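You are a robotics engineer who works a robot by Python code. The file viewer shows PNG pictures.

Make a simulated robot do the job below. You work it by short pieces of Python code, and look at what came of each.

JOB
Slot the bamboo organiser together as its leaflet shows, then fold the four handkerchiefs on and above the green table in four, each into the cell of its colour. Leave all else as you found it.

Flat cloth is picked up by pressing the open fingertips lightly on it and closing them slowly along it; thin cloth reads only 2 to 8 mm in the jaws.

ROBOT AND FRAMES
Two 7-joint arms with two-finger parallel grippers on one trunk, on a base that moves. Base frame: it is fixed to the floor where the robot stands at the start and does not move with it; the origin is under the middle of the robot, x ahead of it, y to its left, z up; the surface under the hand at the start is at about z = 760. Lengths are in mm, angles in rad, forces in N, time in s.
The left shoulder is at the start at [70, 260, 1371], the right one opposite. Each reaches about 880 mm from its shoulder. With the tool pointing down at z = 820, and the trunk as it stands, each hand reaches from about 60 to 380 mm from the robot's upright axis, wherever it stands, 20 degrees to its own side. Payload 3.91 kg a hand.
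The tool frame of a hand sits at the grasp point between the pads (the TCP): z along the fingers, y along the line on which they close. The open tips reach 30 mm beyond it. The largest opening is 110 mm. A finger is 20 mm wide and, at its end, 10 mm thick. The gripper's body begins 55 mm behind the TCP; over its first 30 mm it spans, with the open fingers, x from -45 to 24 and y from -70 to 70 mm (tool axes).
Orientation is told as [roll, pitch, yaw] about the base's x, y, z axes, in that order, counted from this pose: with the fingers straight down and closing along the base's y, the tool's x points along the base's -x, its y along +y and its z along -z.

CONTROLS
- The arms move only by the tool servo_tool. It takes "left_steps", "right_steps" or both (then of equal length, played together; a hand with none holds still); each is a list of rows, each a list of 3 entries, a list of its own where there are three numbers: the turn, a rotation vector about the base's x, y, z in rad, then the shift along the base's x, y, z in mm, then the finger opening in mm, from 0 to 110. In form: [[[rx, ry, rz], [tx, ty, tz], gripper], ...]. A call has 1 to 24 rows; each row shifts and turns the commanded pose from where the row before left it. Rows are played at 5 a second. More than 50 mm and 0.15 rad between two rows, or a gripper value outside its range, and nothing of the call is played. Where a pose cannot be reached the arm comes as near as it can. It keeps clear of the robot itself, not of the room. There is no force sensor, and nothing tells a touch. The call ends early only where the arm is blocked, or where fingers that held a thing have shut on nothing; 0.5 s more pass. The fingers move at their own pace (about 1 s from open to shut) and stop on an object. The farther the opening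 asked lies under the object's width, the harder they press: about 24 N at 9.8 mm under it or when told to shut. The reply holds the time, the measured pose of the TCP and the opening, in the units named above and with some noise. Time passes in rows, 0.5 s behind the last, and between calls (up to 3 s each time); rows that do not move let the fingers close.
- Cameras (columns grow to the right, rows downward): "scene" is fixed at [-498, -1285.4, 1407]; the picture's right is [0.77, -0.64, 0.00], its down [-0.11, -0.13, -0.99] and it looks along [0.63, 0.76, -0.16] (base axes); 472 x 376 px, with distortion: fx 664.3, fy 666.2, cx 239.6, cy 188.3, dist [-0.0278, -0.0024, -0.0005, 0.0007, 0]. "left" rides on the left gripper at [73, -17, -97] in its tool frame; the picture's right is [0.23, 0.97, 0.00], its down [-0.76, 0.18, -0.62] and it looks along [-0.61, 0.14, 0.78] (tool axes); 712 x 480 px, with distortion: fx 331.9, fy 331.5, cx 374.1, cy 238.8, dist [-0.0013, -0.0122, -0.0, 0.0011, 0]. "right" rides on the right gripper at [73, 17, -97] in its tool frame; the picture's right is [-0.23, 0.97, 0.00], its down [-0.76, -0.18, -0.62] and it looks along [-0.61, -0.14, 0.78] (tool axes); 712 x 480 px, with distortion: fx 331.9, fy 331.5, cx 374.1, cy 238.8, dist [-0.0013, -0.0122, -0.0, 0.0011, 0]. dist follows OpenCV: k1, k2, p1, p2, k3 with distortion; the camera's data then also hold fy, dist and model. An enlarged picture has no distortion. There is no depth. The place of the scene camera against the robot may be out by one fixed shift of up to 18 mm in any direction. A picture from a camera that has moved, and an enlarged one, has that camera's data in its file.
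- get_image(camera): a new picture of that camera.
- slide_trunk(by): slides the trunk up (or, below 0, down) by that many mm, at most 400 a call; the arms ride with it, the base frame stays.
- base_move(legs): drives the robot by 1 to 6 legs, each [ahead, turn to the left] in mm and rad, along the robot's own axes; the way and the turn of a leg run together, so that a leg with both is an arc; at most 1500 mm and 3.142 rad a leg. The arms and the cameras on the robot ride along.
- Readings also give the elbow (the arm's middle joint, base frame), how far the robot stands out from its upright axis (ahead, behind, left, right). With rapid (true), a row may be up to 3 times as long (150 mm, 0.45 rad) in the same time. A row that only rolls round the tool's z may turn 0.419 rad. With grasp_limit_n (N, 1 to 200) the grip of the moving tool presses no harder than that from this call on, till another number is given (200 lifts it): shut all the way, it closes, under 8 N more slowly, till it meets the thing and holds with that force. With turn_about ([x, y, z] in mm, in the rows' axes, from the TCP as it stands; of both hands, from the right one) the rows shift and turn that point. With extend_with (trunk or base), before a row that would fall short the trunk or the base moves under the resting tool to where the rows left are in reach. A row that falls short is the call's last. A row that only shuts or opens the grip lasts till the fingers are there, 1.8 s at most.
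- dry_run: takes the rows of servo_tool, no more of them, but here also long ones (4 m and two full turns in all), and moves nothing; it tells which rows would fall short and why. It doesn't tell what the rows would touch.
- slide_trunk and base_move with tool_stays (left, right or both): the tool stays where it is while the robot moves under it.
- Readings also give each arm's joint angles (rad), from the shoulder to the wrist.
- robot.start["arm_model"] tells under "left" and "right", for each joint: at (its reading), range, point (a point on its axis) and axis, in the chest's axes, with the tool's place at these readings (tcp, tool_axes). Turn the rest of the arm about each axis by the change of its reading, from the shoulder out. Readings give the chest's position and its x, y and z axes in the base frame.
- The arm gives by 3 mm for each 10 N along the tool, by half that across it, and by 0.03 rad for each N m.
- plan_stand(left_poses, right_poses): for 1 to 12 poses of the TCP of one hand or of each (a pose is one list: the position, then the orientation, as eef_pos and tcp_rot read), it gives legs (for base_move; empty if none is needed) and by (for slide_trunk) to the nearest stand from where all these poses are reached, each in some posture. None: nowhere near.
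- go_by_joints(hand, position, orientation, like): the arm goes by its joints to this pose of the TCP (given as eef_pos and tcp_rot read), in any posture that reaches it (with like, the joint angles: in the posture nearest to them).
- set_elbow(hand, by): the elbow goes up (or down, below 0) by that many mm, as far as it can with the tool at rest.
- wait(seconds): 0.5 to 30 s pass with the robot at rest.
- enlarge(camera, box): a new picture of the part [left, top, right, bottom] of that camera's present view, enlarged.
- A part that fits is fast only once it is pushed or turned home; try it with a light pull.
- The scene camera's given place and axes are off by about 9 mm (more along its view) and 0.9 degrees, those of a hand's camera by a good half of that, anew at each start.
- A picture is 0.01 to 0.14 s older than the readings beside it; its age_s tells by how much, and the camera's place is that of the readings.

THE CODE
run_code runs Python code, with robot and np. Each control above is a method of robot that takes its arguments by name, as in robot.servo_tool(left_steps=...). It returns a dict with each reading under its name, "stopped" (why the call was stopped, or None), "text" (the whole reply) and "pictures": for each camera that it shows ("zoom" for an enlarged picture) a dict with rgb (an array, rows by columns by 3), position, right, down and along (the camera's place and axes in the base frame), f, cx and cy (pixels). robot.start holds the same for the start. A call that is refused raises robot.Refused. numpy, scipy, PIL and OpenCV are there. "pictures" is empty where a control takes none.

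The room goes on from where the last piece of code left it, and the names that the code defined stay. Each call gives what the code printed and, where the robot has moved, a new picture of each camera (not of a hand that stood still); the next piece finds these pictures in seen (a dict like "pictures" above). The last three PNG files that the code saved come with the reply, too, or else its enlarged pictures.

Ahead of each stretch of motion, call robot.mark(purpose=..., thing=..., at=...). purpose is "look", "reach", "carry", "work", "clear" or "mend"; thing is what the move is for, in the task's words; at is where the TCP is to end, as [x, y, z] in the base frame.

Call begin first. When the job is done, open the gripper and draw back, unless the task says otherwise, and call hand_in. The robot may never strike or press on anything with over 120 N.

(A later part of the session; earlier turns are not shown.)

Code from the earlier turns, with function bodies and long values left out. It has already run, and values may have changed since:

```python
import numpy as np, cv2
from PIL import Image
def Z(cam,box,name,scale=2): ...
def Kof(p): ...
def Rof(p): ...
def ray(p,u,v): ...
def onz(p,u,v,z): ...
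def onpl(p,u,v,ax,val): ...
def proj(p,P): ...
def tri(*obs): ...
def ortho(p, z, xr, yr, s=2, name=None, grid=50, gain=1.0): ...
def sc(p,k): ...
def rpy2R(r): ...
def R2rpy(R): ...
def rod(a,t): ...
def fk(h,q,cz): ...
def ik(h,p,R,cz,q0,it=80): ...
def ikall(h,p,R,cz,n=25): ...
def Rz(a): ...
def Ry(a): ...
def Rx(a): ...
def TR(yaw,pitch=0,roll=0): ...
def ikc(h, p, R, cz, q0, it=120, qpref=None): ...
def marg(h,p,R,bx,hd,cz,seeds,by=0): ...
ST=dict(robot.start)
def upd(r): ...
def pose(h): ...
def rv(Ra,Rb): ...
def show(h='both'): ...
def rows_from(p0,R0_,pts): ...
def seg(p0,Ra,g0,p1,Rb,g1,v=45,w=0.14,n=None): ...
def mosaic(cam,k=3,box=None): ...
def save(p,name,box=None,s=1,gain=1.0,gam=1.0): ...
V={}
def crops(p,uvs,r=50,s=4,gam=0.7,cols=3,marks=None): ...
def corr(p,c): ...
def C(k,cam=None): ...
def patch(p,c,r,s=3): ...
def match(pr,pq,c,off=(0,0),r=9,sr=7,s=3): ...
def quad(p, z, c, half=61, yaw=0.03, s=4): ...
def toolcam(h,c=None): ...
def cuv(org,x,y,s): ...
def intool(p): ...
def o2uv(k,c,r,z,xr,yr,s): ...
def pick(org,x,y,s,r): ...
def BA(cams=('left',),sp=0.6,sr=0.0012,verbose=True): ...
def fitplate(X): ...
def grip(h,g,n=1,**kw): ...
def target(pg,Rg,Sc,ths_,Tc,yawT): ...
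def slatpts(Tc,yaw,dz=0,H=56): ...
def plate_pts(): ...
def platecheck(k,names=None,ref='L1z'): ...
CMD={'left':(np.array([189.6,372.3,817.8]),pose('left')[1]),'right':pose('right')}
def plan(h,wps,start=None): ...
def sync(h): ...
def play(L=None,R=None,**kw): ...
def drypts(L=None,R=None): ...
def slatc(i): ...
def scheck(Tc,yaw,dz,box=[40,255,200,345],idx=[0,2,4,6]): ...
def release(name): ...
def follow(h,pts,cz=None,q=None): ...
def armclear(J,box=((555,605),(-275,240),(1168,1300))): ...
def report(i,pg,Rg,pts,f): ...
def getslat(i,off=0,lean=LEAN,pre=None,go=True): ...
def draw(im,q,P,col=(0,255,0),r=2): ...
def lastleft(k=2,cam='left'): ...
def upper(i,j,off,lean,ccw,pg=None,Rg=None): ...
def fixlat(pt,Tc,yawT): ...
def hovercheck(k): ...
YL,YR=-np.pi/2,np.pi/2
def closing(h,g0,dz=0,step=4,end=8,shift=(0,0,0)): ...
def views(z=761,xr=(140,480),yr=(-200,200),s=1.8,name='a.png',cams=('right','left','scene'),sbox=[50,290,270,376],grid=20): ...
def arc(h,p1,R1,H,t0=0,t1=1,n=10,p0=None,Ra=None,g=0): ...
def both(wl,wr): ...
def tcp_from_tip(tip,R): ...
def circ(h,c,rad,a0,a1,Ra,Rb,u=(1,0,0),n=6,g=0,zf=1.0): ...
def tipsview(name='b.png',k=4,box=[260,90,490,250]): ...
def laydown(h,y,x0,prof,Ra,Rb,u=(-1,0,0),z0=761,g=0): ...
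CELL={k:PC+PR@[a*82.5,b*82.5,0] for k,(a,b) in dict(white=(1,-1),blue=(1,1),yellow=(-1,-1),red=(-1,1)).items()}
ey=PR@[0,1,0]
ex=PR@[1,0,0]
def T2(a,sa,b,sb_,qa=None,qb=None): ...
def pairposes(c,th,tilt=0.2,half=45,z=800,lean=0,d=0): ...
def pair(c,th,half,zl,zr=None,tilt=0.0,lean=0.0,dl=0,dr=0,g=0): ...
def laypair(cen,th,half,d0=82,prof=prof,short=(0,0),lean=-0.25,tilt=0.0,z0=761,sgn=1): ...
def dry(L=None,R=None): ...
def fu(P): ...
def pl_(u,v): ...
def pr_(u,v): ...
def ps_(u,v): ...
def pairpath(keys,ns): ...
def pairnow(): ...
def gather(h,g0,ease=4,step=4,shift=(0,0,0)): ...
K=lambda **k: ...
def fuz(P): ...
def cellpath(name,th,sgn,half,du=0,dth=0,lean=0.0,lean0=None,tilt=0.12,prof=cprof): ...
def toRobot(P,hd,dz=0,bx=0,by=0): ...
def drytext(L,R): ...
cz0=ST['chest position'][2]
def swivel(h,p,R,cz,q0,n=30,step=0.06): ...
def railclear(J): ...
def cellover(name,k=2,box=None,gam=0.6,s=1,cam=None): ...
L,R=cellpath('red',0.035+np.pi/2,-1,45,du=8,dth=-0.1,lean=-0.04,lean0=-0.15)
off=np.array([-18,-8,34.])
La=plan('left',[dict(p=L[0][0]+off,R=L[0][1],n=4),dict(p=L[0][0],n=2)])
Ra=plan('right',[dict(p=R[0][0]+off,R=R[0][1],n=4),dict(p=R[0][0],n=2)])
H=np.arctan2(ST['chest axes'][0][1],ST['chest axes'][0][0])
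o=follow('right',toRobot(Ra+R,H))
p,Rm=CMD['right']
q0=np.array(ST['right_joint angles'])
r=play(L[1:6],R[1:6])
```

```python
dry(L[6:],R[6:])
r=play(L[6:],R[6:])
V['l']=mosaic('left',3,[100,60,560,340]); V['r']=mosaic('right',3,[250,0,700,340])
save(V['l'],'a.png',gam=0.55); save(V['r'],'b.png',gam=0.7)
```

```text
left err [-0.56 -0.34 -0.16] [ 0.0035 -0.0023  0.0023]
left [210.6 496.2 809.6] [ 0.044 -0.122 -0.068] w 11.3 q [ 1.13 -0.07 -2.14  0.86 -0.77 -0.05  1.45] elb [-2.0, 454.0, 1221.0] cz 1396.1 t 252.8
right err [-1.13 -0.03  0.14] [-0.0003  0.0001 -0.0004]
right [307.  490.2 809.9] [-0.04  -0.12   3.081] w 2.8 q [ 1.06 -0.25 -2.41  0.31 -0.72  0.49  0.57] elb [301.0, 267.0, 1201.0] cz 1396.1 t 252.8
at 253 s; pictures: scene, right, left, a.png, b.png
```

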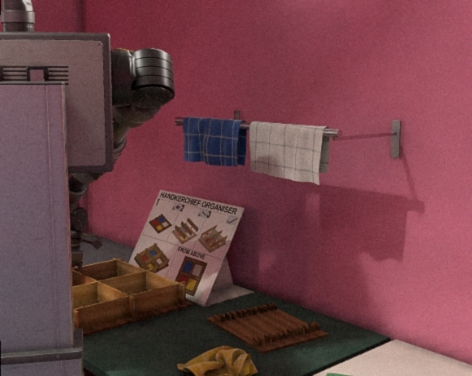

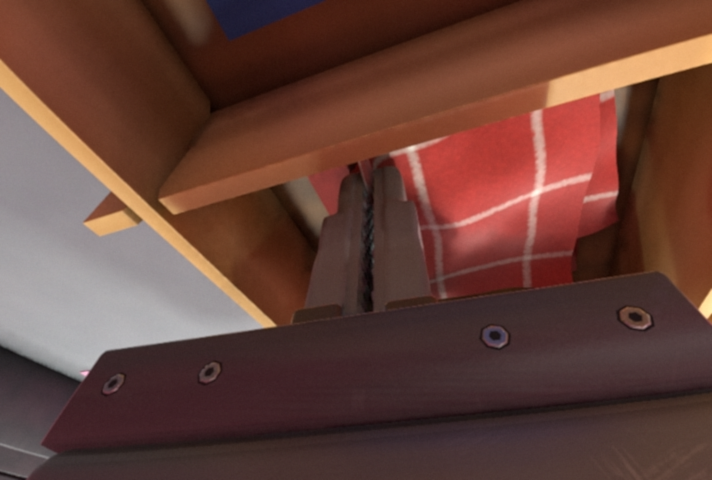

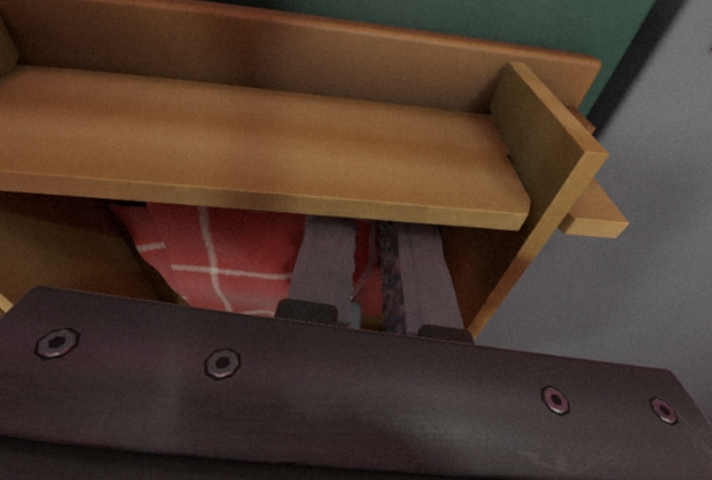

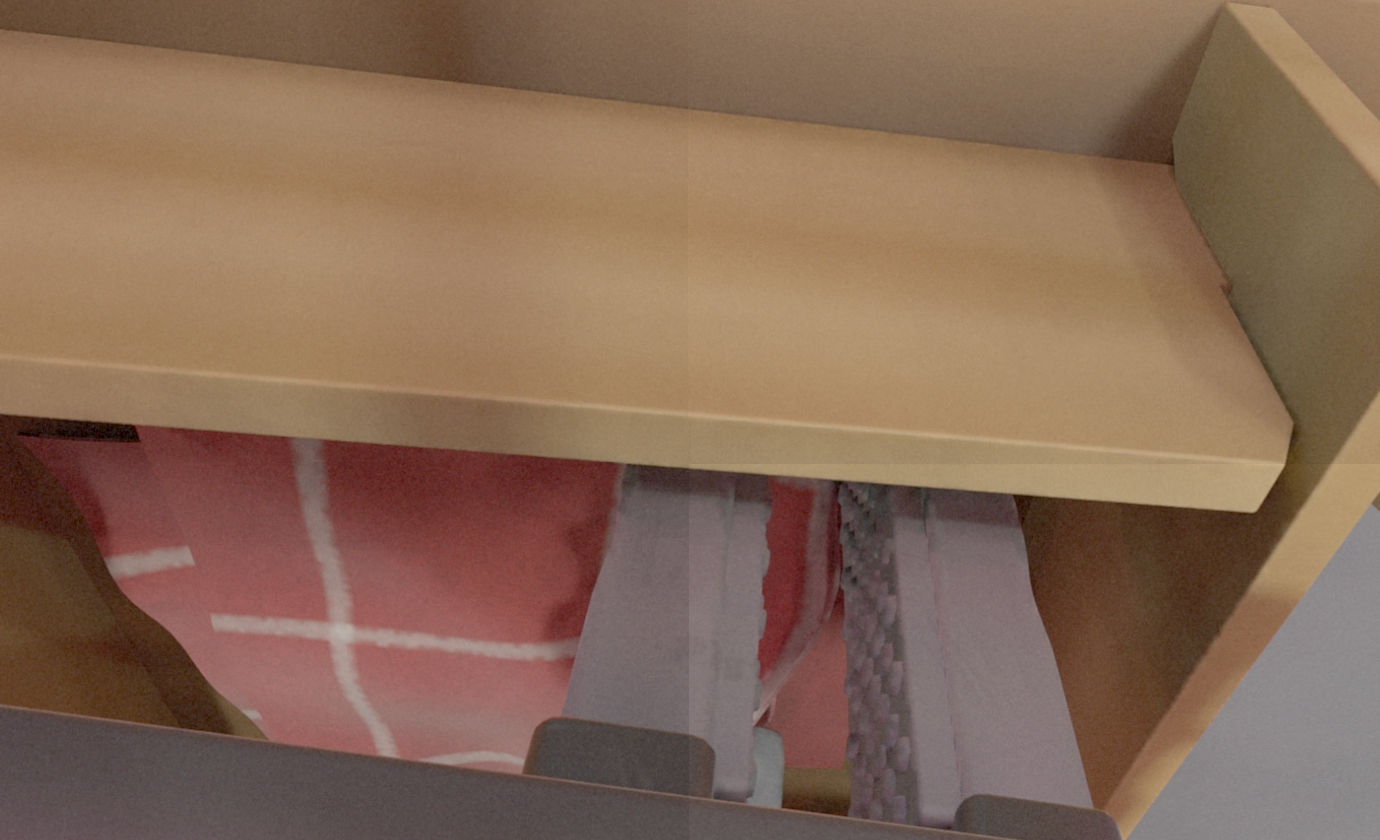

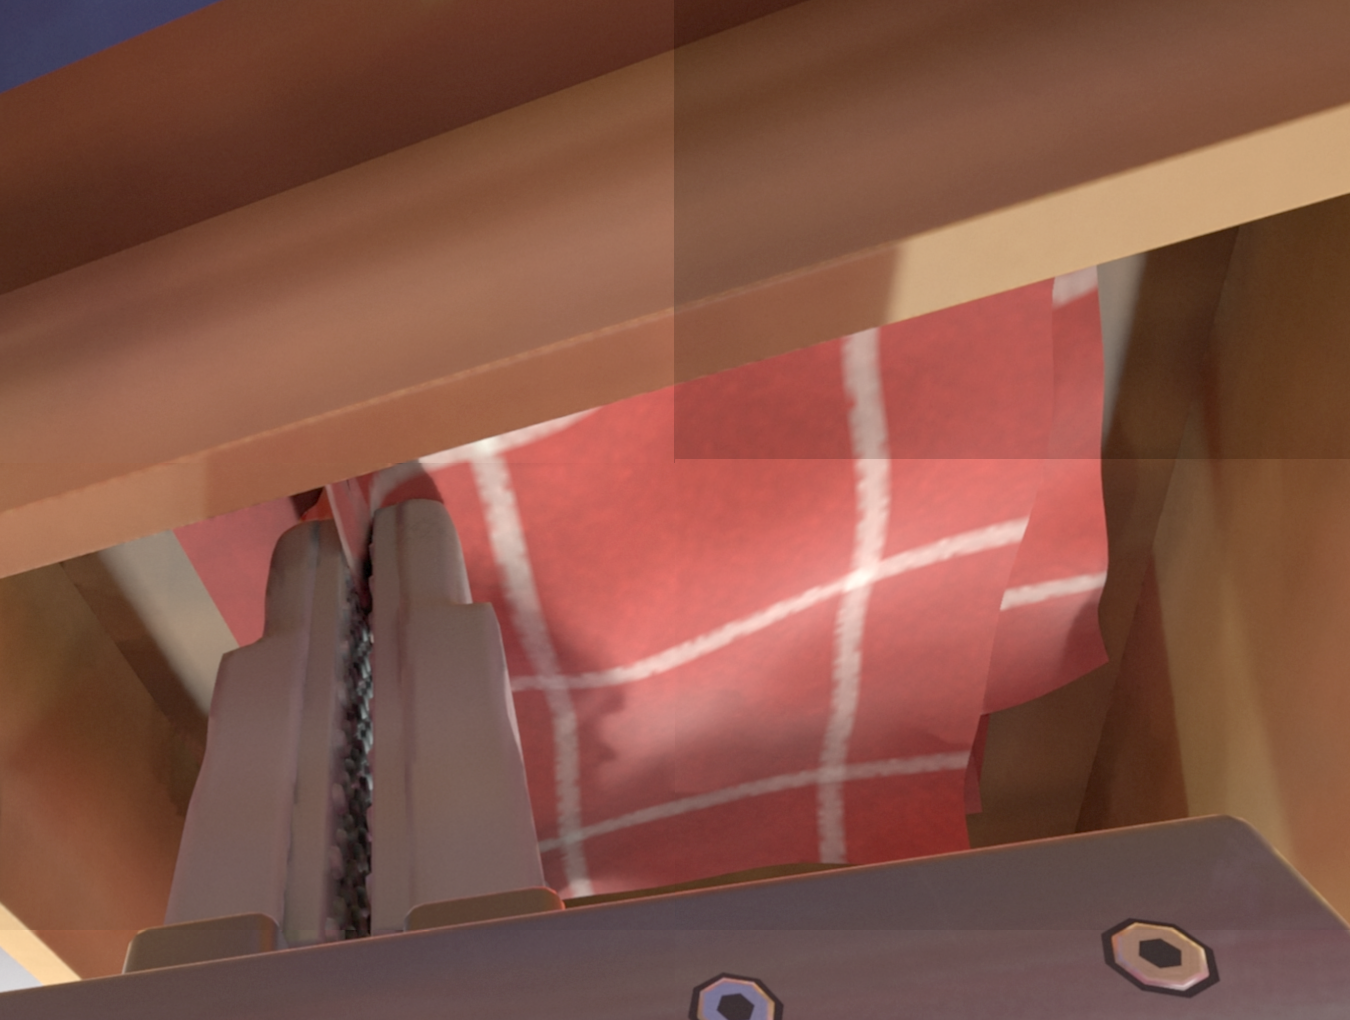

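```python
robot.mark(purpose='clear',thing='red handkerchief',at=[211,490,905])
def relup(h,g=24,up=95,back=(0,0,0)):
    p,Rm=CMD[h]
    return plan(h,[dict(p=p+[0,0,1],g=g,n=3),dict(p=p+[0,0,4],g=g,n=1),dict(p=p+[0,0,45],n=2),dict(p=p+[0,0,up]+np.array(back),n=2)])
La,Ra=relup('left',back=(0,-15,0)),relup('right',back=(0,-15,0)); dry(La,Ra); r=play(La,Ra)
def cellview(name,z=774,s=3.2,m=100,fn='a.png',cams=('left','right'),gam=0.6):
    out=[]
    for cam in cams:
        V['c'+cam]=mosaic(cam,3,[0,0,712,340]); c=CELL[name]
        im=ortho(C('c'+cam),z,(c[0]-m,c[0]+m),(c[1]-m,c[1]+m),s,grid=20); out.append(np.clip(255*(im/255.)**gam,0,255).astype(np.uint8))
    Image.fromarray(np.hstack(out)).save(fn)
cellview('red')
save(V['cleft'],'b.png',box=[300,150,1600,1000],gam=0.55); save(V['cright'],'c.png',box=[700,100,1900,900],gam=0.7)
```

```text
left err [-0.06 -0.04 -0.76] [ 0.0047 -0.0004  0.0024]
left [211.1 481.5 904. ] [ 0.045 -0.12  -0.068] w 23.5 q [ 1.31  0.04 -2.03  1.27 -0.94 -0.17  1.65] elb [-22.0, 499.0, 1286.0] cz 1395.7 t 256.2
right err [-0.23  0.87 -0.16] [ 0.0016 -0.001  -0.0016]
right [307.9 476.1 904.6] [-0.042 -0.119  3.08 ] w 23.8 q [ 1.31  0.04 -2.01  1.02 -0.95  0.07  0.64] elb [416.0, 273.0, 1285.0] cz 1395.7 t 256.2
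at 256 s; pictures: scene, right, left, a.png, b.png, c.png
```

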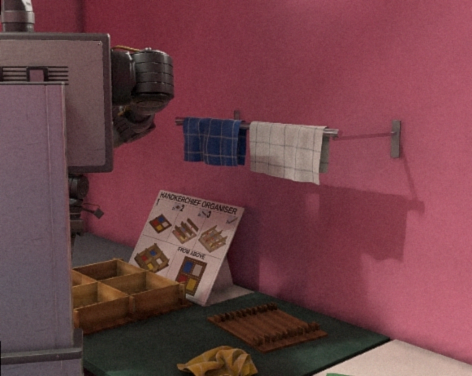

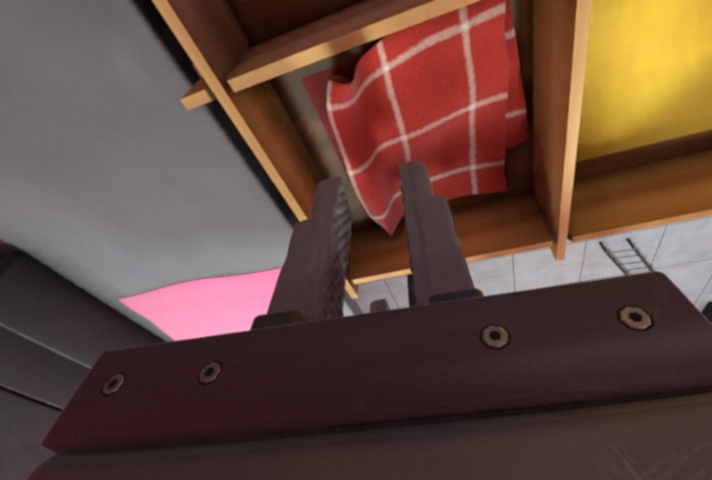

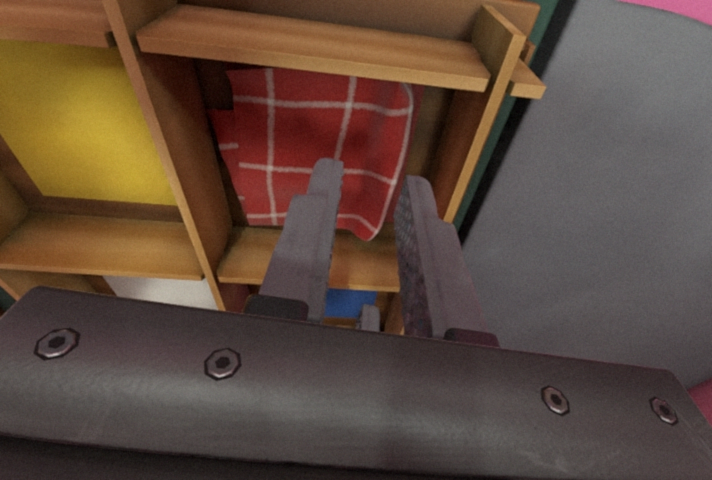

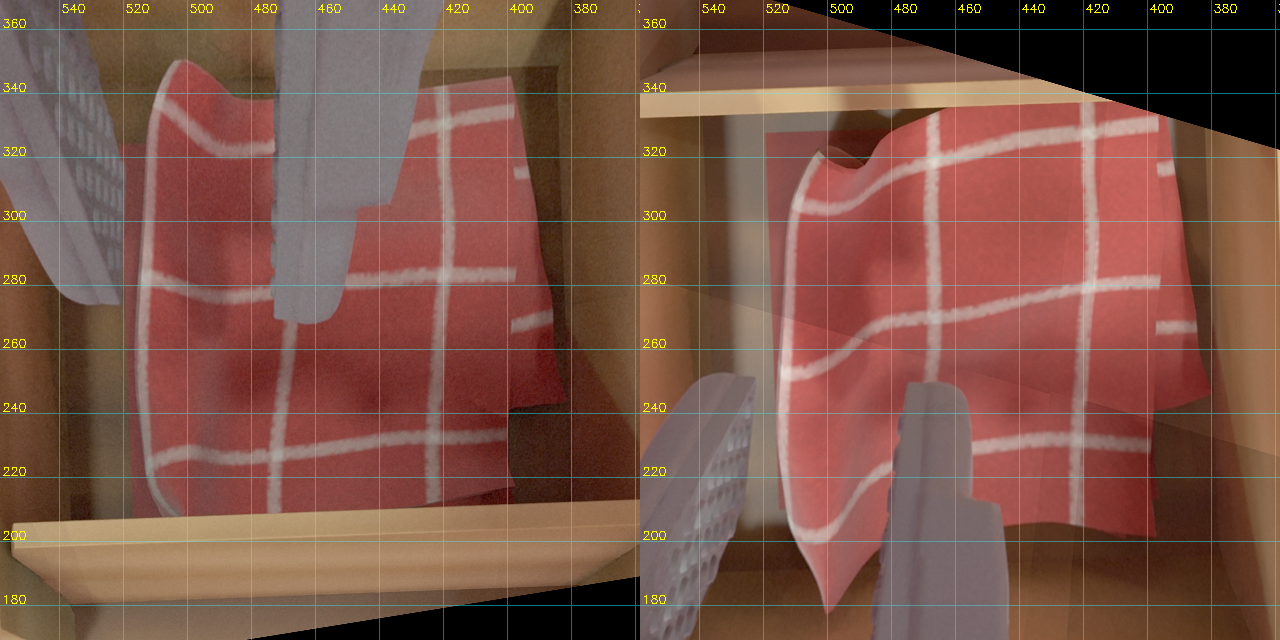

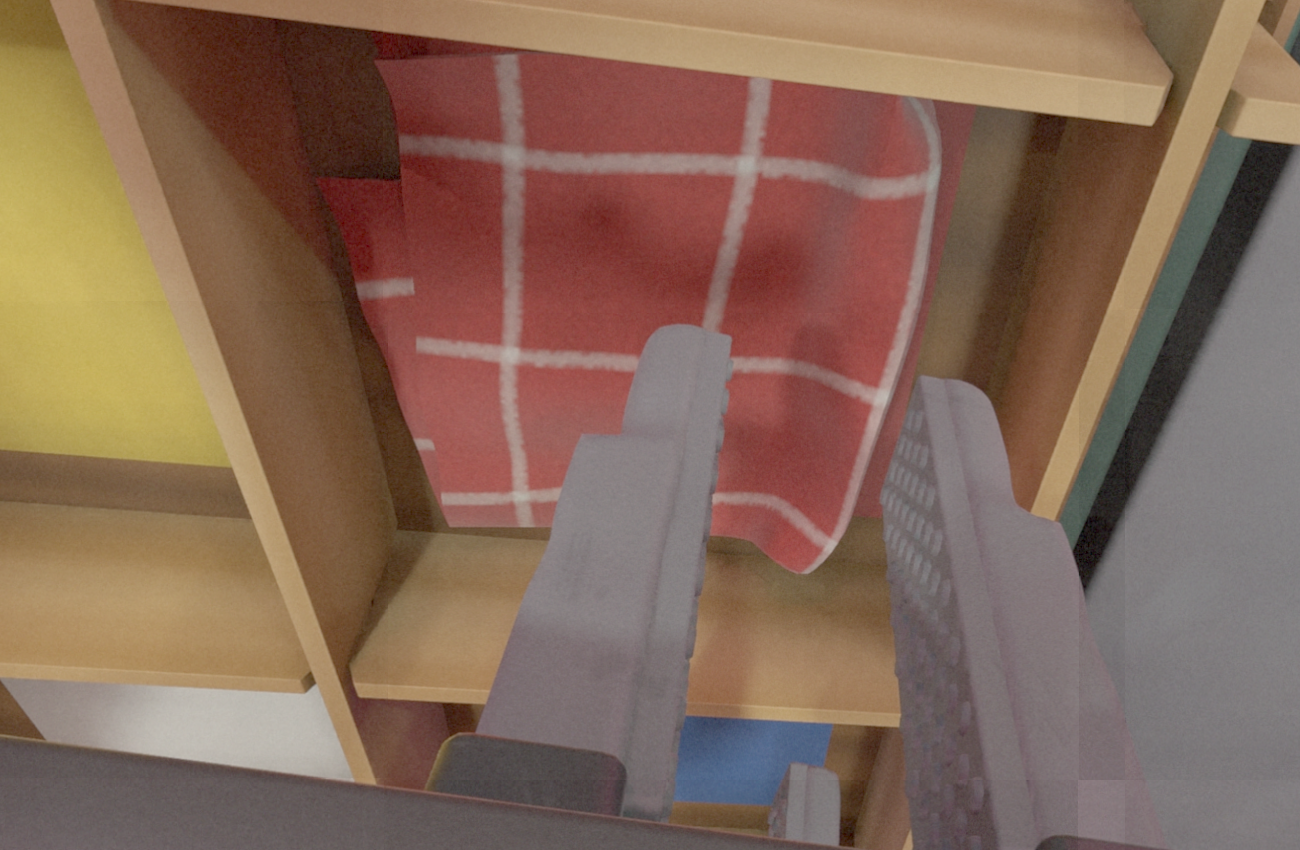

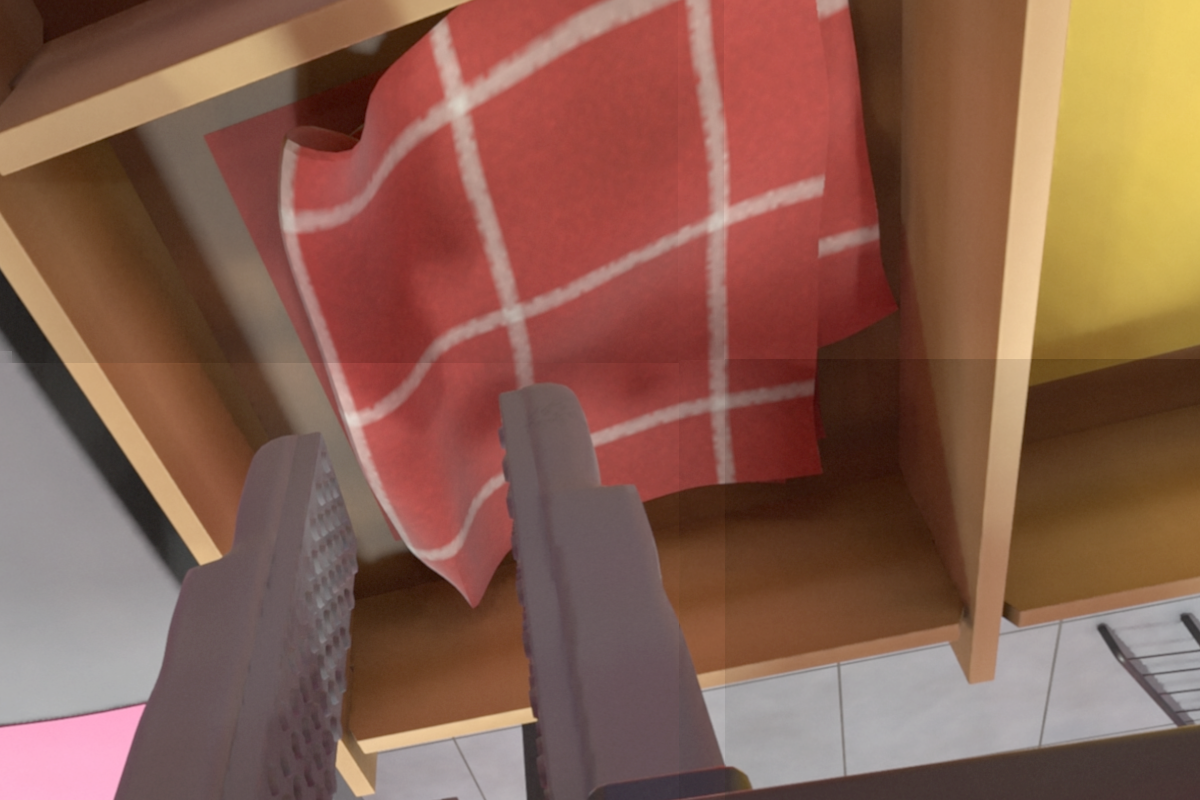

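```python
V['lz']=mosaic('left',6,[195,50,310,130]); V['rz']=mosaic('right',6,[440,120,545,210])
save(V['lz'],'a.png',gam=0.5,s=1.8); save(V['rz'],'b.png',gam=0.5,s=1.8)
```

```text
at 256 s; pictures: a.png, b.png
```

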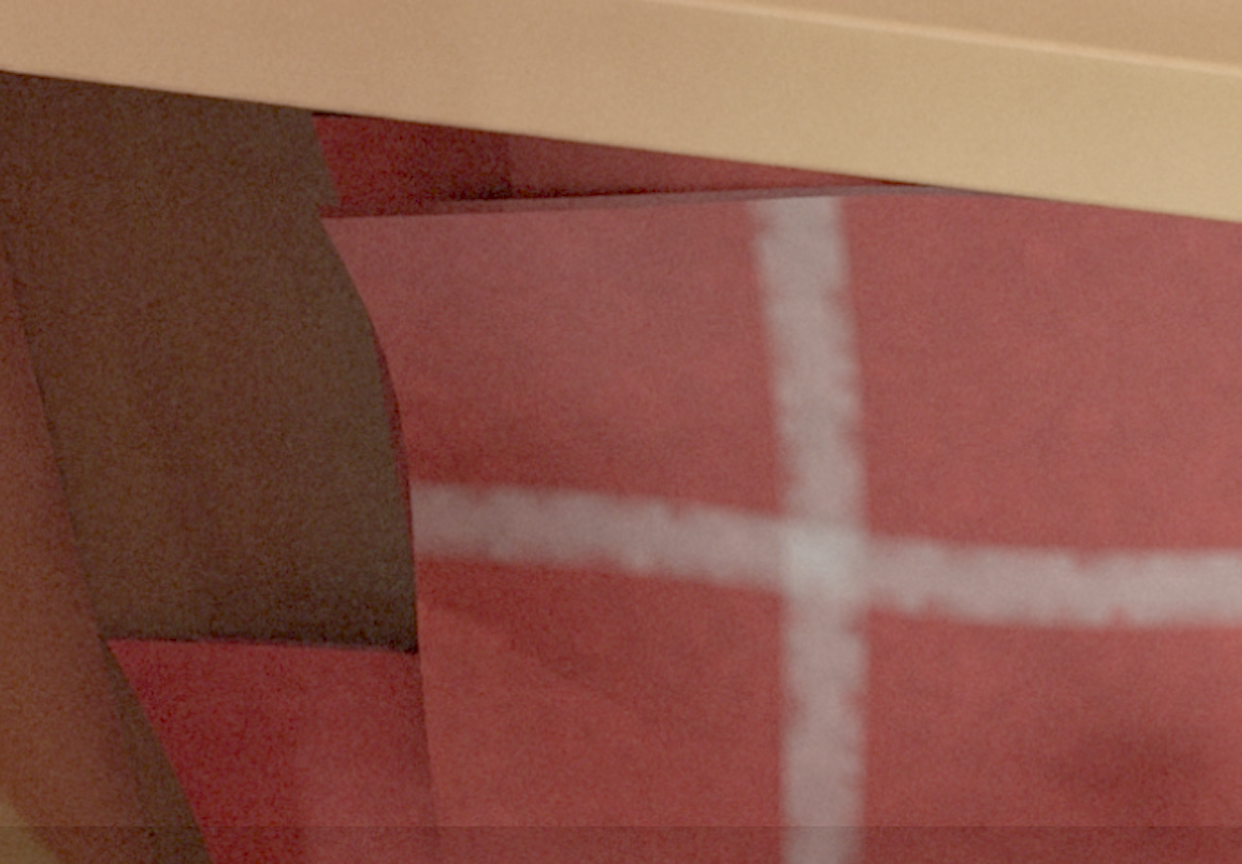

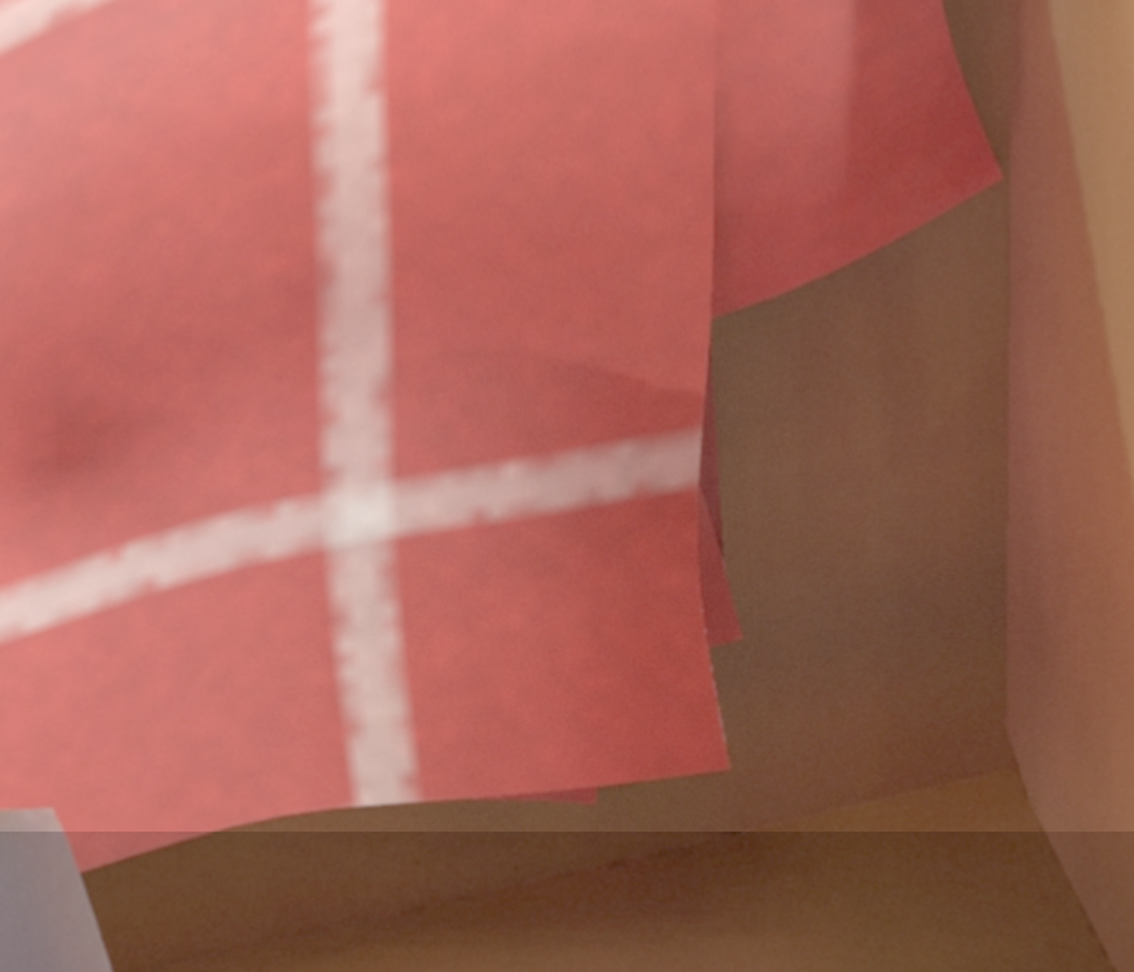

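```python
ql=C('lz');qr=C('rz')
TRc=T2((322,218),1.8,(730,768),1.8,ql,qr); BRc=T2((105,641),1.8,(1002,178),1.8,ql,qr)
c3=onz(qr,742/1.8,640/1.8,772); c4=onz(qr,597/1.8,802/1.8,773)
print(TRc,BRc,c3,c4)
P=np.array([TRc[0],BRc[0],c3,c4]); print(np.round(np.linalg.norm(P[:,None]-P[None],axis=2)),np.round(np.linalg.norm(P-P.mean(0),axis=1)))
ql=C('cleft');qr=C('cright')
print('crease end',tri((ql,300+805,150+572),(qr,700+290,100+140)),'mid crease',tri((ql,300+878,150+398),(qr,700+352,100+418)),tri((ql,300+932,150+180),(qr,700+425,100+555)))
```

```text
(array([212.3 , 400.95, 786.34]), [0.8, 0.8]) (array([244.97, 379.7 , 771.93]), [0.7, 0.7]) [211.41 395.61 772.  ] [199.87 406.47 773.  ]
[[ 0. 42. 15. 19.]
 [42.  0. 37. 52.]
 [15. 37.  0. 16.]
 [19. 52. 16.  0.]] [13. 32.  7. 21.]
crease end (array([327.94, 498.52, 794.58]), [1.2, 1.2]) mid crease (array([266.62, 506.97, 795.94]), [0.4, 0.4]) (array([216.31, 506.06, 790.82]), [2.2, 2.2])
at 256 s; pictures: none, as the robot has not moved
```

```python
def railR(h,phi,yaw=0.0):
    # tool pointing forward, phi above the horizontal, camera outward
    return Rz(yaw)@Ry(-(np.pi/2+phi))@TR(YL if h=='left' else YR)
print(railR('left',np.radians(45)))
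tg={'blue':{'left':(560,228,1180),'right':(566,28,1186)},'white':{'left':(572,-52,1178),'right':(577,-250,1176)}}
for name in tg:
  for phi in (30,45,60,75):
    for cz in (1396,1280,1160):
        out=[]
        for h in ('left','right'):
            Rm=railR(h,np.radians(phi)); p=tcp_from_tip(tg[name][h],Rm)
            s=ikall(h,p,Rm,cz,12)
            if s:
                q,m=ikc(h,p,Rm,cz,s[0][1],60); out.append((round(m,2),np.round(q,1).tolist(),np.round(fk(h,q,cz)[2][3]).tolist()))
            else: out.append(None)
        print(name,phi,cz,out)
```

```text
[[ 0.   -0.71  0.71]
 [ 1.    0.    0.  ]
 [-0.    0.71  0.71]]
blue 30 1396 [(0.6, [0.0, 0.3, -0.6, 1.9, 0.7, 0.2, -1.4], [109.0, 367.0, 1034.0]), (0.24, [0.2, -0.2, -1.0, 1.5, 1.0, 0.3, -1.7], [175.0, -172.0, 1042.0])]
blue 30 1280 [(0.3, [0.2, 0.3, -0.6, 2.2, 0.7, -0.2, -1.6], [152.0, 373.0, 927.0]), (0.23, [0.4, -0.2, -1.1, 1.8, 1.0, 0.0, -1.9], [221.0, -168.0, 944.0])]
blue 30 1160 [(0.11, [0.3, 0.2, -0.4, 2.4, 0.5, -0.6, -1.8], [222.0, 309.0, 816.0]), (0.14, [0.6, -0.3, -1.0, 2.0, 1.1, -0.3, -2.2], [285.0, -136.0, 873.0])]
blue 45 1396 [(0.64, [0.1, 0.2, -0.5, 1.7, 0.7, 0.6, -1.4], [125.0, 333.0, 1028.0]), (0.17, [0.3, -0.2, -0.9, 1.2, 0.9, 0.7, -1.5], [186.0, -151.0, 1052.0])]
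blue 45 1280 [(0.5, [0.1, 0.3, -0.5, 2.0, 0.6, 0.3, -1.5], [149.0, 349.0, 920.0]), (0.25, [0.4, -0.2, -1.0, 1.6, 0.9, 0.4, -1.8], [229.0, -176.0, 946.0])]
blue 45 1160 [(0.28, [0.4, 0.4, -0.6, 2.2, 0.7, -0.1, -1.6], [230.0, 377.0, 836.0]), (0.23, [0.6, -0.2, -1.1, 1.8, 1.0, 0.1, -1.9], [292.0, -169.0, 866.0])]
blue 60 1396 [(0.43, [0.1, 0.0, -0.2, 1.4, 0.3, 1.1, -1.5], [145.0, 264.0, 1024.0]), (0.05, [0.3, -0.4, -0.5, 1.0, 0.3, 1.2, -1.8], [193.0, -117.0, 1067.0])]
blue 60 1280 [(0.65, [0.2, 0.2, -0.5, 1.8, 0.7, 0.6, -1.4], [180.0, 338.0, 925.0]), (0.2, [0.4, -0.2, -0.9, 1.4, 0.9, 0.7, -1.6], [241.0, -160.0, 956.0])]
blue 60 1160 [(0.49, [0.4, 0.3, -0.5, 2.0, 0.6, 0.3, -1.5], [227.0, 350.0, 827.0]), (0.25, [0.6, -0.2, -1.0, 1.6, 0.9, 0.4, -1.8], [301.0, -177.0, 870.0])]
blue 75 1396 [(0.37, [0.3, -0.0, 0.0, 1.1, -0.3, 1.4, -1.8], [204.0, 249.0, 1041.0]), (0.06, [0.5, -0.3, -0.3, 0.6, -0.2, 1.7, -2.2], [273.0, -124.0, 1106.0])]
blue 75 1280 [(0.53, [0.3, 0.1, -0.4, 1.5, 0.7, 1.0, -1.3], [216.0, 297.0, 932.0]), (0.09, [0.5, -0.3, -0.6, 1.1, 0.5, 1.2, -1.7], [248.0, -127.0, 972.0])]
blue 75 1160 [(0.65, [0.5, 0.3, -0.5, 1.8, 0.7, 0.7, -1.4], [258.0, 340.0, 840.0]), (0.2, [0.7, -0.2, -0.9, 1.4, 0.9, 0.8, -1.6], [310.0, -161.0, 883.0])]
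white 30 1396 [(0.17, [0.3, -0.2, -1.0, 1.4, 1.0, 0.4, -1.6], [183.0, 150.0, 1051.0]), (0.65, [0.1, 0.4, -0.6, 1.9, 0.7, 0.2, -1.4], [117.0, -375.0, 1037.0])]
white 30 1280 [(0.18, [0.4, -0.2, -1.1, 1.7, 1.0, 0.1, -1.9], [226.0, 151.0, 952.0]), (0.36, [0.2, 0.4, -0.6, 2.2, 0.7, -0.1, -1.5], [160.0, -395.0, 937.0])]
white 30 1160 [(0.11, [0.6, -0.3, -1.1, 1.9, 1.1, -0.2, -2.1], [287.0, 125.0, 880.0]), (0.17, [0.3, 0.2, -0.3, 2.3, 0.4, -0.6, -1.6], [223.0, -335.0, 821.0])]
white 45 1396 [(0.09, [0.3, -0.3, -0.8, 1.1, 0.9, 0.8, -1.5], [191.0, 122.0, 1064.0]), (0.6, [0.1, 0.2, -0.4, 1.6, 0.5, 0.6, -1.3], [128.0, -324.0, 1026.0])]
white 45 1280 [(0.19, [0.4, -0.2, -1.0, 1.5, 1.0, 0.4, -1.7], [233.0, 154.0, 954.0]), (0.56, [0.2, 0.3, -0.5, 2.0, 0.6, 0.3, -1.4], [157.0, -360.0, 924.0])]
white 45 1160 [(0.18, [0.6, -0.2, -1.1, 1.7, 1.0, 0.1, -1.9], [293.0, 152.0, 873.0]), (0.34, [0.4, 0.4, -0.6, 2.2, 0.7, -0.1, -1.5], [231.0, -397.0, 845.0])]
white 60 1396 [(-0.01, [0.4, -0.4, -0.2, 0.9, -0.4, 1.3, -2.4], [217.0, 103.0, 1083.0]), (0.47, [0.2, 0.1, -0.2, 1.4, 0.4, 1.1, -1.3], [166.0, -280.0, 1029.0])]
white 60 1280 [(0.1, [0.4, -0.3, -0.8, 1.3, 0.8, 0.9, -1.7], [230.0, 128.0, 962.0]), (0.56, [0.2, 0.2, -0.3, 1.7, 0.4, 0.7, -1.4], [174.0, -311.0, 919.0])]
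white 60 1160 [(0.19, [0.6, -0.2, -1.0, 1.5, 1.0, 0.4, -1.7], [301.0, 156.0, 878.0]), (0.55, [0.4, 0.4, -0.5, 2.0, 0.7, 0.3, -1.4], [238.0, -375.0, 840.0])]
white 75 1396 [None, (0.38, [0.3, -0.0, -0.1, 1.1, 0.2, 1.5, -1.4], [222.0, -251.0, 1048.0])]
white 75 1280 [(0.02, [0.5, -0.4, -0.5, 1.0, 0.3, 1.3, -1.9], [252.0, 106.0, 985.0]), (0.53, [0.4, 0.1, -0.4, 1.4, 0.7, 1.1, -1.2], [227.0, -299.0, 937.0])]
white 75 1160 [(0.13, [0.7, -0.3, -0.9, 1.2, 0.9, 0.8, -1.6], [308.0, 134.0, 892.0]), (0.66, [0.5, 0.3, -0.5, 1.7, 0.7, 0.7, -1.3], [263.0, -344.0, 844.0])]
at 256 s; pictures: none, as the robot has not moved
```

```python
H=np.arctan2(ST['chest axes'][0][1],ST['chest axes'][0][0])
def rp(h,tip,pitch,th=0,g=0):
    # pitch: 0 = down, pi/2 = forward
    Rm=Rz(th)@Ry(-pitch)@TR(YL if h=='left' else YR); return (tcp_from_tip(tip,Rm),Rm,g)
for name,yc in (('blue',128),('white',-151)):
  for cz in (1396,1300):
    L=[];R=[]
    for tip,pit in [((430,0,950),0.2),((440,yc*0.3,1000),0.8),((460,yc*0.6,1060),1.5),((500,yc,1110),2.1),((565,yc,1180),2.36),((480,yc,1150),2.1),((440,yc*0.6,1100),1.5),((400,yc*0.3,1070),0.8),((360,0,1050),0.0)]:
        L.append(rp('left',np.array(tip)+[0,100,0],pit)); R.append(rp('right',np.array(tip)-[0,100,0],pit))
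    print(name,cz,drytext(toRobot(L,-H,cz0-cz),toRobot(R,-H,cz0-cz)))
```

```text
blue 1396 left hand would fall short: row 2, 3, 4, 5, 6, 7, 8, 9 (row 2: the arm would meet the other arm; short by 19.0 mm and 0.209 rad; another posture of the arm reaches the last pose; with extend_with the robot looks for a place from which the rows are in reach)
right hand would fall short: row 2, 3, 4, 5, 6, 7, 8, 9 (row 2: joint 2, 5 at its end (1 is at the shoulder); short by 7.0 mm and 0.07 rad; another posture of the arm reaches the last pose; with extend_with the robot looks for a place from which the rows are in reach)
blue 1300 left hand would fall short: row 2, 3, 4, 5, 6, 7, 8, 9 (row 2: the arm would meet the other arm; short by 11.0 mm and 0.122 rad; another posture of the arm reaches the last pose; with extend_with the robot looks for a place from which the rows are in reach)
right hand would fall short: row 2, 3, 4, 5, 6, 7, 8, 9 (row 2: joint 2, 5 at its end (1 is at the shoulder); short by 5.0 mm and 0.052 rad; another posture of the arm reaches the last pose; with extend_with the robot looks for a place from which the rows are in reach)
white 1396 left hand would fall short: row 2, 3, 4, 5, 6, 7, 8, 9 (row 2: joint 2, 5 at its end (1 is at the shoulder); short by 8.0 mm and 0.087 rad; another posture of the arm reaches the last pose; with extend_with the robot looks for a place from which the rows are in reach)
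right hand would fall short: row 2, 3, 4, 5, 6, 7, 8, 9 (row 2: the arm would meet the other arm; short by 20.0 mm and 0.209 rad; another posture of the arm reaches the last pose; with extend_with the robot looks for a place from which the rows are in reach)
white 1300 left hand would fall short: row 2, 3, 4, 5, 6, 7, 8, 9 (row 2: joint 2, 5 at its end (1 is at the shoulder); short by 6.0 mm and 0.052 rad; another posture of the arm reaches the last pose; with extend_with the robot looks for a place from which the rows are in reach)
right hand would fall short: row 2, 3, 4, 5, 6, 7, 8, 9 (row 2: the arm would meet the other arm; short by 12.0 mm and 0.105 rad; another posture of the arm reaches the last pose; with extend_with the robot looks for a place from which the rows are in reach)
at 256 s; pictures: scene
```

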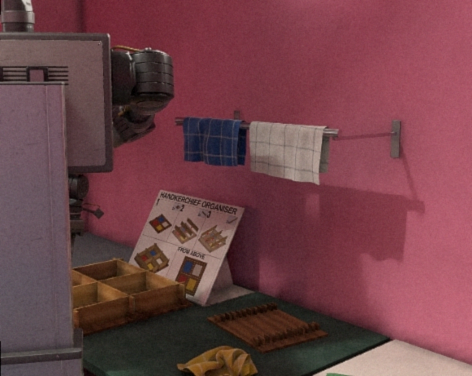

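```python
def branches(h,p,Rm,cz,n=30):
    s=ikall(h,p,Rm,cz,n); out=[]
    for m,q,e in s:
        if any(np.abs(q-o[1]).max()<0.35 for o in out): continue
        out.append((m,q,e))
    return sorted(out,key=lambda a:a[1][2])
for pit in (0,0.4,0.8,1.2,1.57,2.0,2.36):
    p,Rm,_=rp('right',(400+60*pit,-100,1000+70*pit),pit)
    print('pitch',pit)
    for m,q,e in branches('right',p,Rm,1396): print('   ',round(m,2),np.round(q,1),np.round(e))
```

```text
pitch 0
    0.32 [ 1.6  0.2 -2.   2.  -1.1 -0.2  1.8] [ 447. -306. 1396.]
pitch 0.4
    0.07 [ 1.9 -0.2 -2.5  2.3 -0.8 -0.6  2.2] [ 422. -166. 1504.]
    0.14 [ 1.7  0.  -2.1  2.3 -1.3 -0.6  2.2] [ 449. -250. 1417.]
pitch 0.8
    0.14 [ 1.3  0.3 -2.3  2.3  0.8 -1.9 -0.1] [ 421. -352. 1285.]
    0.13 [ 1.1  0.4 -1.9  2.3  0.4 -1.9 -0.1] [ 377. -394. 1217.]
    0.15 [ 0.1 -0.  -0.4  2.3 -1.1 -1.9 -0.2] [ 139. -239. 1023.]
    0.0 [ 0.  -0.3 -0.1  2.4 -1.5 -1.8 -0.2] [ 116. -158. 1033.]
pitch 1.2
    0.22 [-0.1 -0.1 -0.9  2.3  1.2 -0.7 -2.4] [  60. -198. 1022.]
    0.03 [-0.3 -0.4 -0.5  2.3  0.7 -0.7 -2.4] [  -9. -109. 1057.]
pitch 1.57
    0.29 [ 0.1  0.2 -1.1  2.1  1.2 -0.3 -1.9] [ 105. -295. 1020.]
    0.36 [-0.2 -0.  -0.7  2.1  0.7 -0.2 -2. ] [  19. -225. 1021.]
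    0.02 [-0.4 -0.4 -0.3  2.2  0.1 -0.2 -2.1] [ -33. -110. 1063.]
pitch 2.0
    0.01 [ 0.4  0.3 -1.4  1.8  1.5  0.  -1.5] [ 207. -328. 1049.]
    0.54 [ 0.   0.1 -0.9  1.8  0.9  0.2 -1.7] [ 104. -288. 1019.]
    0.28 [-0.2 -0.1 -0.5  1.9  0.3  0.3 -1.8] [  30. -202. 1023.]
    0.02 [-0.3 -0.4 -0.1  1.9 -0.2  0.3 -2. ] [  10. -118. 1049.]
pitch 2.36
    0.43 [ 0.2  0.1 -0.9  1.5  1.   0.6 -1.4] [ 165. -272. 1029.]
    0.23 [-0.  -0.2 -0.3  1.6  0.1  0.8 -1.8] [  89. -187. 1024.]
    0.02 [-0.  -0.4  0.1  1.6 -0.5  0.7 -2.1] [  84. -120. 1043.]
at 256 s; pictures: none, as the robot has not moved
```

```python
def emu(P,hd,cz,bx=-50,by=0):
    # poses for a robot at (bx,by,hd,cz) -> equivalent poses for the robot as it stands
    Hn=np.arctan2(ST['chest axes'][0][1],ST['chest axes'][0][0]); c=np.array(ST['chest position'])
    return [(Rz(Hn)@(Rz(-hd)@(p-[bx,by,0]))+[c[0],c[1],c[2]-cz],Rz(Hn-hd)@R_,g) for p,R_,g in P]
def short(t): return 'OK' if 'every row is in reach' in t else t[:75].replace(' hand would fall short','')
railx=lambda y: 566+(286-y)*22/594
for name,(yl,yr) in (('blue',(214,41)),('white',(-65,-237))):
  for hd in ((0,12) if name=='blue' else (0,-12)):
    for gam in (0,0.3,0.5,0.8,1.0):
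        L=[];R=[]
        for k,(x,z,ga) in enumerate([(400,1000,0),(420,1300,gam*0.5),(None,1272,gam),(None,1340,gam),(400,1250,gam*0.5),(350,950,0)]):
            for h,y,P in (('left',yl,L),('right',yr,R)):
                yy=y if 0<k<5 else y-(yl+yr)/2+30
                P.append(rp(h,(railx(y) if x is None else x,yy,z),ga,0.037))
        print(name,hd,gam,short(drytext(emu(L,np.radians(hd),1396),emu(R,np.radians(hd),1396))))
```

```text
blue 0 0 right: row 3, 4, 5 (row 3: the arm would meet the rob
blue 0 0.3 OK
blue 0 0.5 OK
blue 0 0.8 OK
blue 0 1.0 OK
blue 12 0 left: row 4 (row 4: joint 3 at its end (1 is at the s
blue 12 0.3 OK
blue 12 0.5 OK
blue 12 0.8 OK
blue 12 1.0 OK
white 0 0 left: row 3, 4, 5 (row 3: the arm would meet the robo
white 0 0.3 left: row 4 (row 4: the arm would meet the robot's bo
white 0 0.5 OK
white 0 0.8 OK
white 0 1.0 right: row 5 (row 5: joint 3, 4 at its end (1 is at t
white -12 0 right: row 4 (row 4: joint 3 at its end (1 is at the 
white -12 0.3 OK
white -12 0.5 OK
white -12 0.8 OK
white -12 1.0 OK
at 256 s; pictures: scene
```

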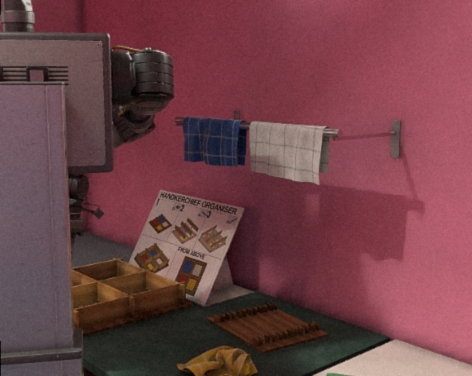

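```python
for name,hds in (('blue',(36,44,52)),('white',(20,28,36)),('yellow',(20,30,40,50))):
  for th_,sgn,lean,lean0 in ((0.035,-1,-0.15,-0.15),(0.035,1,0.2,0.2))+(((0.035+np.pi/2,-1,-0.04,-0.1),) if name=='yellow' else ()):
    L,R=cellpath(name,th_,sgn,45,lean=lean,lean0=lean0)
    for hd in hds:
        res=[]
        for cz in (1396,1320,1240,1160):
            idx=[0,4,9]
            t=drytext(emu([L[i] for i in idx],np.radians(hd),cz),emu([R[i] for i in idx],np.radians(hd),cz))
            res.append((cz,short(t)[:42]))
        print(name,round(th_,1),sgn,hd,res)
```

```text
blue 0.0 -1 36 [(1396, 'left: row 3 (row 3: joint 3 at its end (1 '), (1320, 'left: row 3 (row 3: joint 3 at its end (1 '), (1240, 'left: row 3 (row 3: joint 3 at its end (1 '), (1160, 'OK')]
blue 0.0 -1 44 [(1396, 'left: row 2, 3 (row 2: joint 3 at its end '), (1320, 'left: row 2, 3 (row 2: joint 3 at its end '), (1240, 'left: row 3 (row 3: joint 3 at its end (1 '), (1160, 'left: row 3 (row 3: joint 3 at its end (1 ')]
blue 0.0 -1 52 [(1396, 'left: row 2, 3 (row 2: joint 3 at its end '), (1320, 'left: row 2, 3 (row 2: joint 3 at its end '), (1240, 'left: row 2, 3 (row 2: joint 2, 3 at its e'), (1160, 'left: row 2, 3 (row 2: joint 3 at its end ')]
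blue 0.0 1 36 [(1396, 'left: row 1, 2, 3 (row 1: joint 3 at its e'), (1320, 'left: row 1, 2 (row 1: joint 3 at its end '), (1240, 'left: row 1, 2 (row 1: joint 3 at its end '), (1160, 'left: row 1, 2 (row 1: joint 3 at its end ')]
blue 0.0 1 44 [(1396, 'left: row 1, 2, 3 (row 1: joint 3 at its e'), (1320, 'left: row 1, 2, 3 (row 1: joint 3 at its e'), (1240, 'left: row 1, 2 (row 1: joint 3 at its end '), (1160, 'left: row 1, 2 (row 1: joint 3 at its end ')]
blue 0.0 1 52 [(1396, 'left: row 1, 2, 3 (row 1: joint 2, 3 at it'), (1320, 'left: row 1, 2, 3 (row 1: joint 2, 3 at it'), (1240, 'left: row 1, 2, 3 (row 1: joint 2, 3 at it'), (1160, 'left: row 1, 2, 3 (row 1: joint 2, 3 at it')]
white 0.0 -1 20 [(1396, 'right: row 3 (row 3: the arm would meet th'), (1320, 'OK'), (1240, 'OK'), (1160, 'OK')]
white 0.0 -1 28 [(1396, 'left: row 3 (row 3: joint 3 at its end (1 '), (1320, 'OK'), (1240, 'OK'), (1160, 'OK')]
white 0.0 -1 36 [(1396, 'left: row 3 (row 3: joint 3 at its end (1 '), (1320, 'left: row 3 (row 3: joint 2, 3 at its end '), (1240, 'OK'), (1160, 'OK')]
white 0.0 1 20 [(1396, 'OK'), (1320, 'OK'), (1240, 'OK'), (1160, 'OK')]
white 0.0 1 28 [(1396, 'OK'), (1320, 'OK'), (1240, 'OK'), (1160, 'OK')]
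white 0.0 1 36 [(1396, 'left: row 1, 2 (row 1: joint 2, 3 at its e'), (1320, 'left: row 1 (row 1: joint 2, 3 at its end '), (1240, 'OK'), (1160, 'OK')]
yellow 0.0 -1 20 [(1396, 'right: row 1, 2 (row 1: the arm would meet'), (1320, 'right: row 1, 2 (row 1: joint 2, 5 at its '), (1240, 'left: row 1 (row 1: joint 3, 4 at its end '), (1160, 'left: row 1, 2 (row 1: joint 4 at its end ')]
yellow 0.0 -1 30 [(1396, 'OK'), (1320, 'OK'), (1240, 'OK'), (1160, 'left: row 1 (row 1: joint 3, 4 at its end ')]
yellow 0.0 -1 40 [(1396, 'OK'), (1320, 'OK'), (1240, 'right: row 1 (row 1: joint 5, 7 at its end'), (1160, 'right: row 1 (row 1: joint 5, 7 at its end')]
yellow 0.0 -1 50 [(1396, 'OK'), (1320, 'right: row 1, 2 (row 1: joint 5, 7 at its '), (1240, 'right: row 1, 2 (row 1: joint 5, 7 at its '), (1160, 'right: row 1, 2 (row 1: joint 5, 7 at its ')]
yellow 0.0 1 20 [(1396, 'right: row 3 (row 3: the arm would meet th'), (1320, 'OK'), (1240, 'OK'), (1160, 'OK')]
yellow 0.0 1 30 [(1396, 'OK'), (1320, 'OK'), (1240, 'OK'), (1160, 'OK')]
yellow 0.0 1 40 [(1396, 'OK'), (1320, 'OK'), (1240, 'OK'), (1160, 'OK')]
yellow 0.0 1 50 [(1396, 'OK'), (1320, 'OK'), (1240, 'OK'), (1160, 'right: row 3 (row 3: joint 5, 7 at its end')]
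yellow 1.6 -1 20 [(1396, 'left: row 1, 2 (row 1: joint 5, 7 at its e'), (1320, 'left: row 1, 2, 3 (row 1: joint 5, 7 at it'), (1240, 'left: row 1, 2, 3 (row 1: joint 5, 7 at it'), (1160, 'left: row 1, 2, 3 (row 1: joint 5, 7 at it')]
yellow 1.6 -1 30 [(1396, 'left: row 1 (row 1: joint 5, 7 at its end '), (1320, 'left: row 1, 2 (row 1: joint 5, 7 at its e'), (1240, 'left: row 1, 2 (row 1: joint 5, 7 at its e'), (1160, 'left: row 1, 2, 3 (row 1: joint 5, 7 at it')]
yellow 1.6 -1 40 [(1396, 'OK'), (1320, 'left: row 1 (row 1: joint 5, 7 at its end '), (1240, 'left: row 1, 2 (row 1: joint 5, 7 at its e'), (1160, 'left: row 1, 2 (row 1: joint 5, 7 at its e')]
yellow 1.6 -1 50 [(1396, 'OK'), (1320, 'OK'), (1240, 'OK'), (1160, 'left: row 1 (row 1: joint 5, 7 at its end ')]
at 256 s; pictures: scene
```

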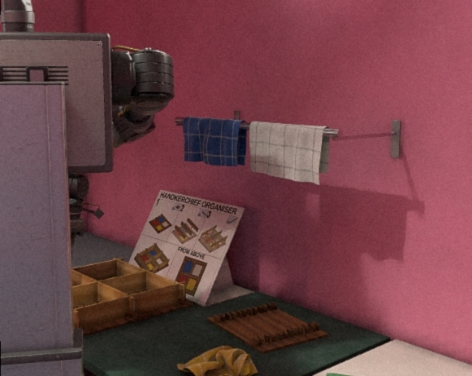

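```python
def base():
    return np.arctan2(ST['chest axes'][0][1],ST['chest axes'][0][0]),np.array(ST['chest position'],float)
RAIL=np.array([[railx(y),y,1277.] for y in np.linspace(-310,290,61)])
def clearance(h,P,hd=None,c=None,q=None,flaps=((16,239),(-262,-40)),span=6):
    """smallest distance of upper arm / elbow / forearm centre lines to rail axis (and flaps), over a range of elbow places"""
    H_,c_=base(); hd=H_ if hd is None else hd; c=c_ if c is None else np.array(c,float)
    obs=[RAIL]+[np.array([[railx(y)+dx,y,z] for y in np.linspace(a,b,12) for z in np.linspace(1170,1277,6) for dx in (0,)]) for a,b in flaps]
    obs=np.vstack(obs); q=np.array(ST[h+'_joint angles']) if q is None else q; out=[]
    for p,R_,g in P:
        pl=Rz(-hd)@(p-[c[0],c[1],0]); Rl=Rz(-hd)@R_
        q,m=ikc(h,pl,Rl,c[2],q,40)
        qs=[q]+[x[1] for x in swivel(h,pl,Rl,c[2],q,n=span,step=0.12)]
        d=[]
        for qq in qs:
            J=fk(h,qq,c[2])[2]@Rz(hd).T+[c[0],c[1],0]
            S=np.vstack([np.linspace(J[i],J[i+1],8) for i in (2,3,4)])
            d.append(np.linalg.norm(S[:,None]-obs[None],axis=2).min())
        out.append((round(min(d)),np.round(Rz(hd)@fk(h,q,c[2])[2][3]+[c[0],c[1],0]).tolist()))
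    return out
H,cc=base(); H8=np.radians(8)
def fromRobot(p,R_,hd,c): return Rz(hd)@p+[c[0],c[1],0],Rz(hd)@R_
pre={h:rp(h,t,0.45,-0.1) for h,t in (('left',(440,135,1335)),('right',(422,-37,1335)))}
mid={h:rp(h,t,0.15,0.1) for h,t in (('left',(470,120,1080)),('right',(470,-20,1080)))}
W={h:plan(h,[dict(zip(('p','R'),fromRobot(mid[h][0],mid[h][1],H,cc)),n=5,g=30),dict(zip(('p','R'),fromRobot(pre[h][0],pre[h][1],H,cc)),n=6,g=36)]) for h in pre}
for x in clearance('right',W['right']): print(x)
print(drytext(W['left'],W['right']))
```

```text
(126, [436.0, 272.0, 1317.0])
(118, [441.0, 277.0, 1357.0])
(121, [435.0, 282.0, 1400.0])
(152, [421.0, 285.0, 1445.0])
(190, [401.0, 284.0, 1491.0])
(225, [392.0, 272.0, 1536.0])
(266, [381.0, 254.0, 1580.0])
(299, [369.0, 231.0, 1620.0])
(315, [358.0, 203.0, 1656.0])
(324, [349.0, 172.0, 1686.0])
(335, [342.0, 141.0, 1710.0])
every row is in reach
at 256 s; pictures: scene
```

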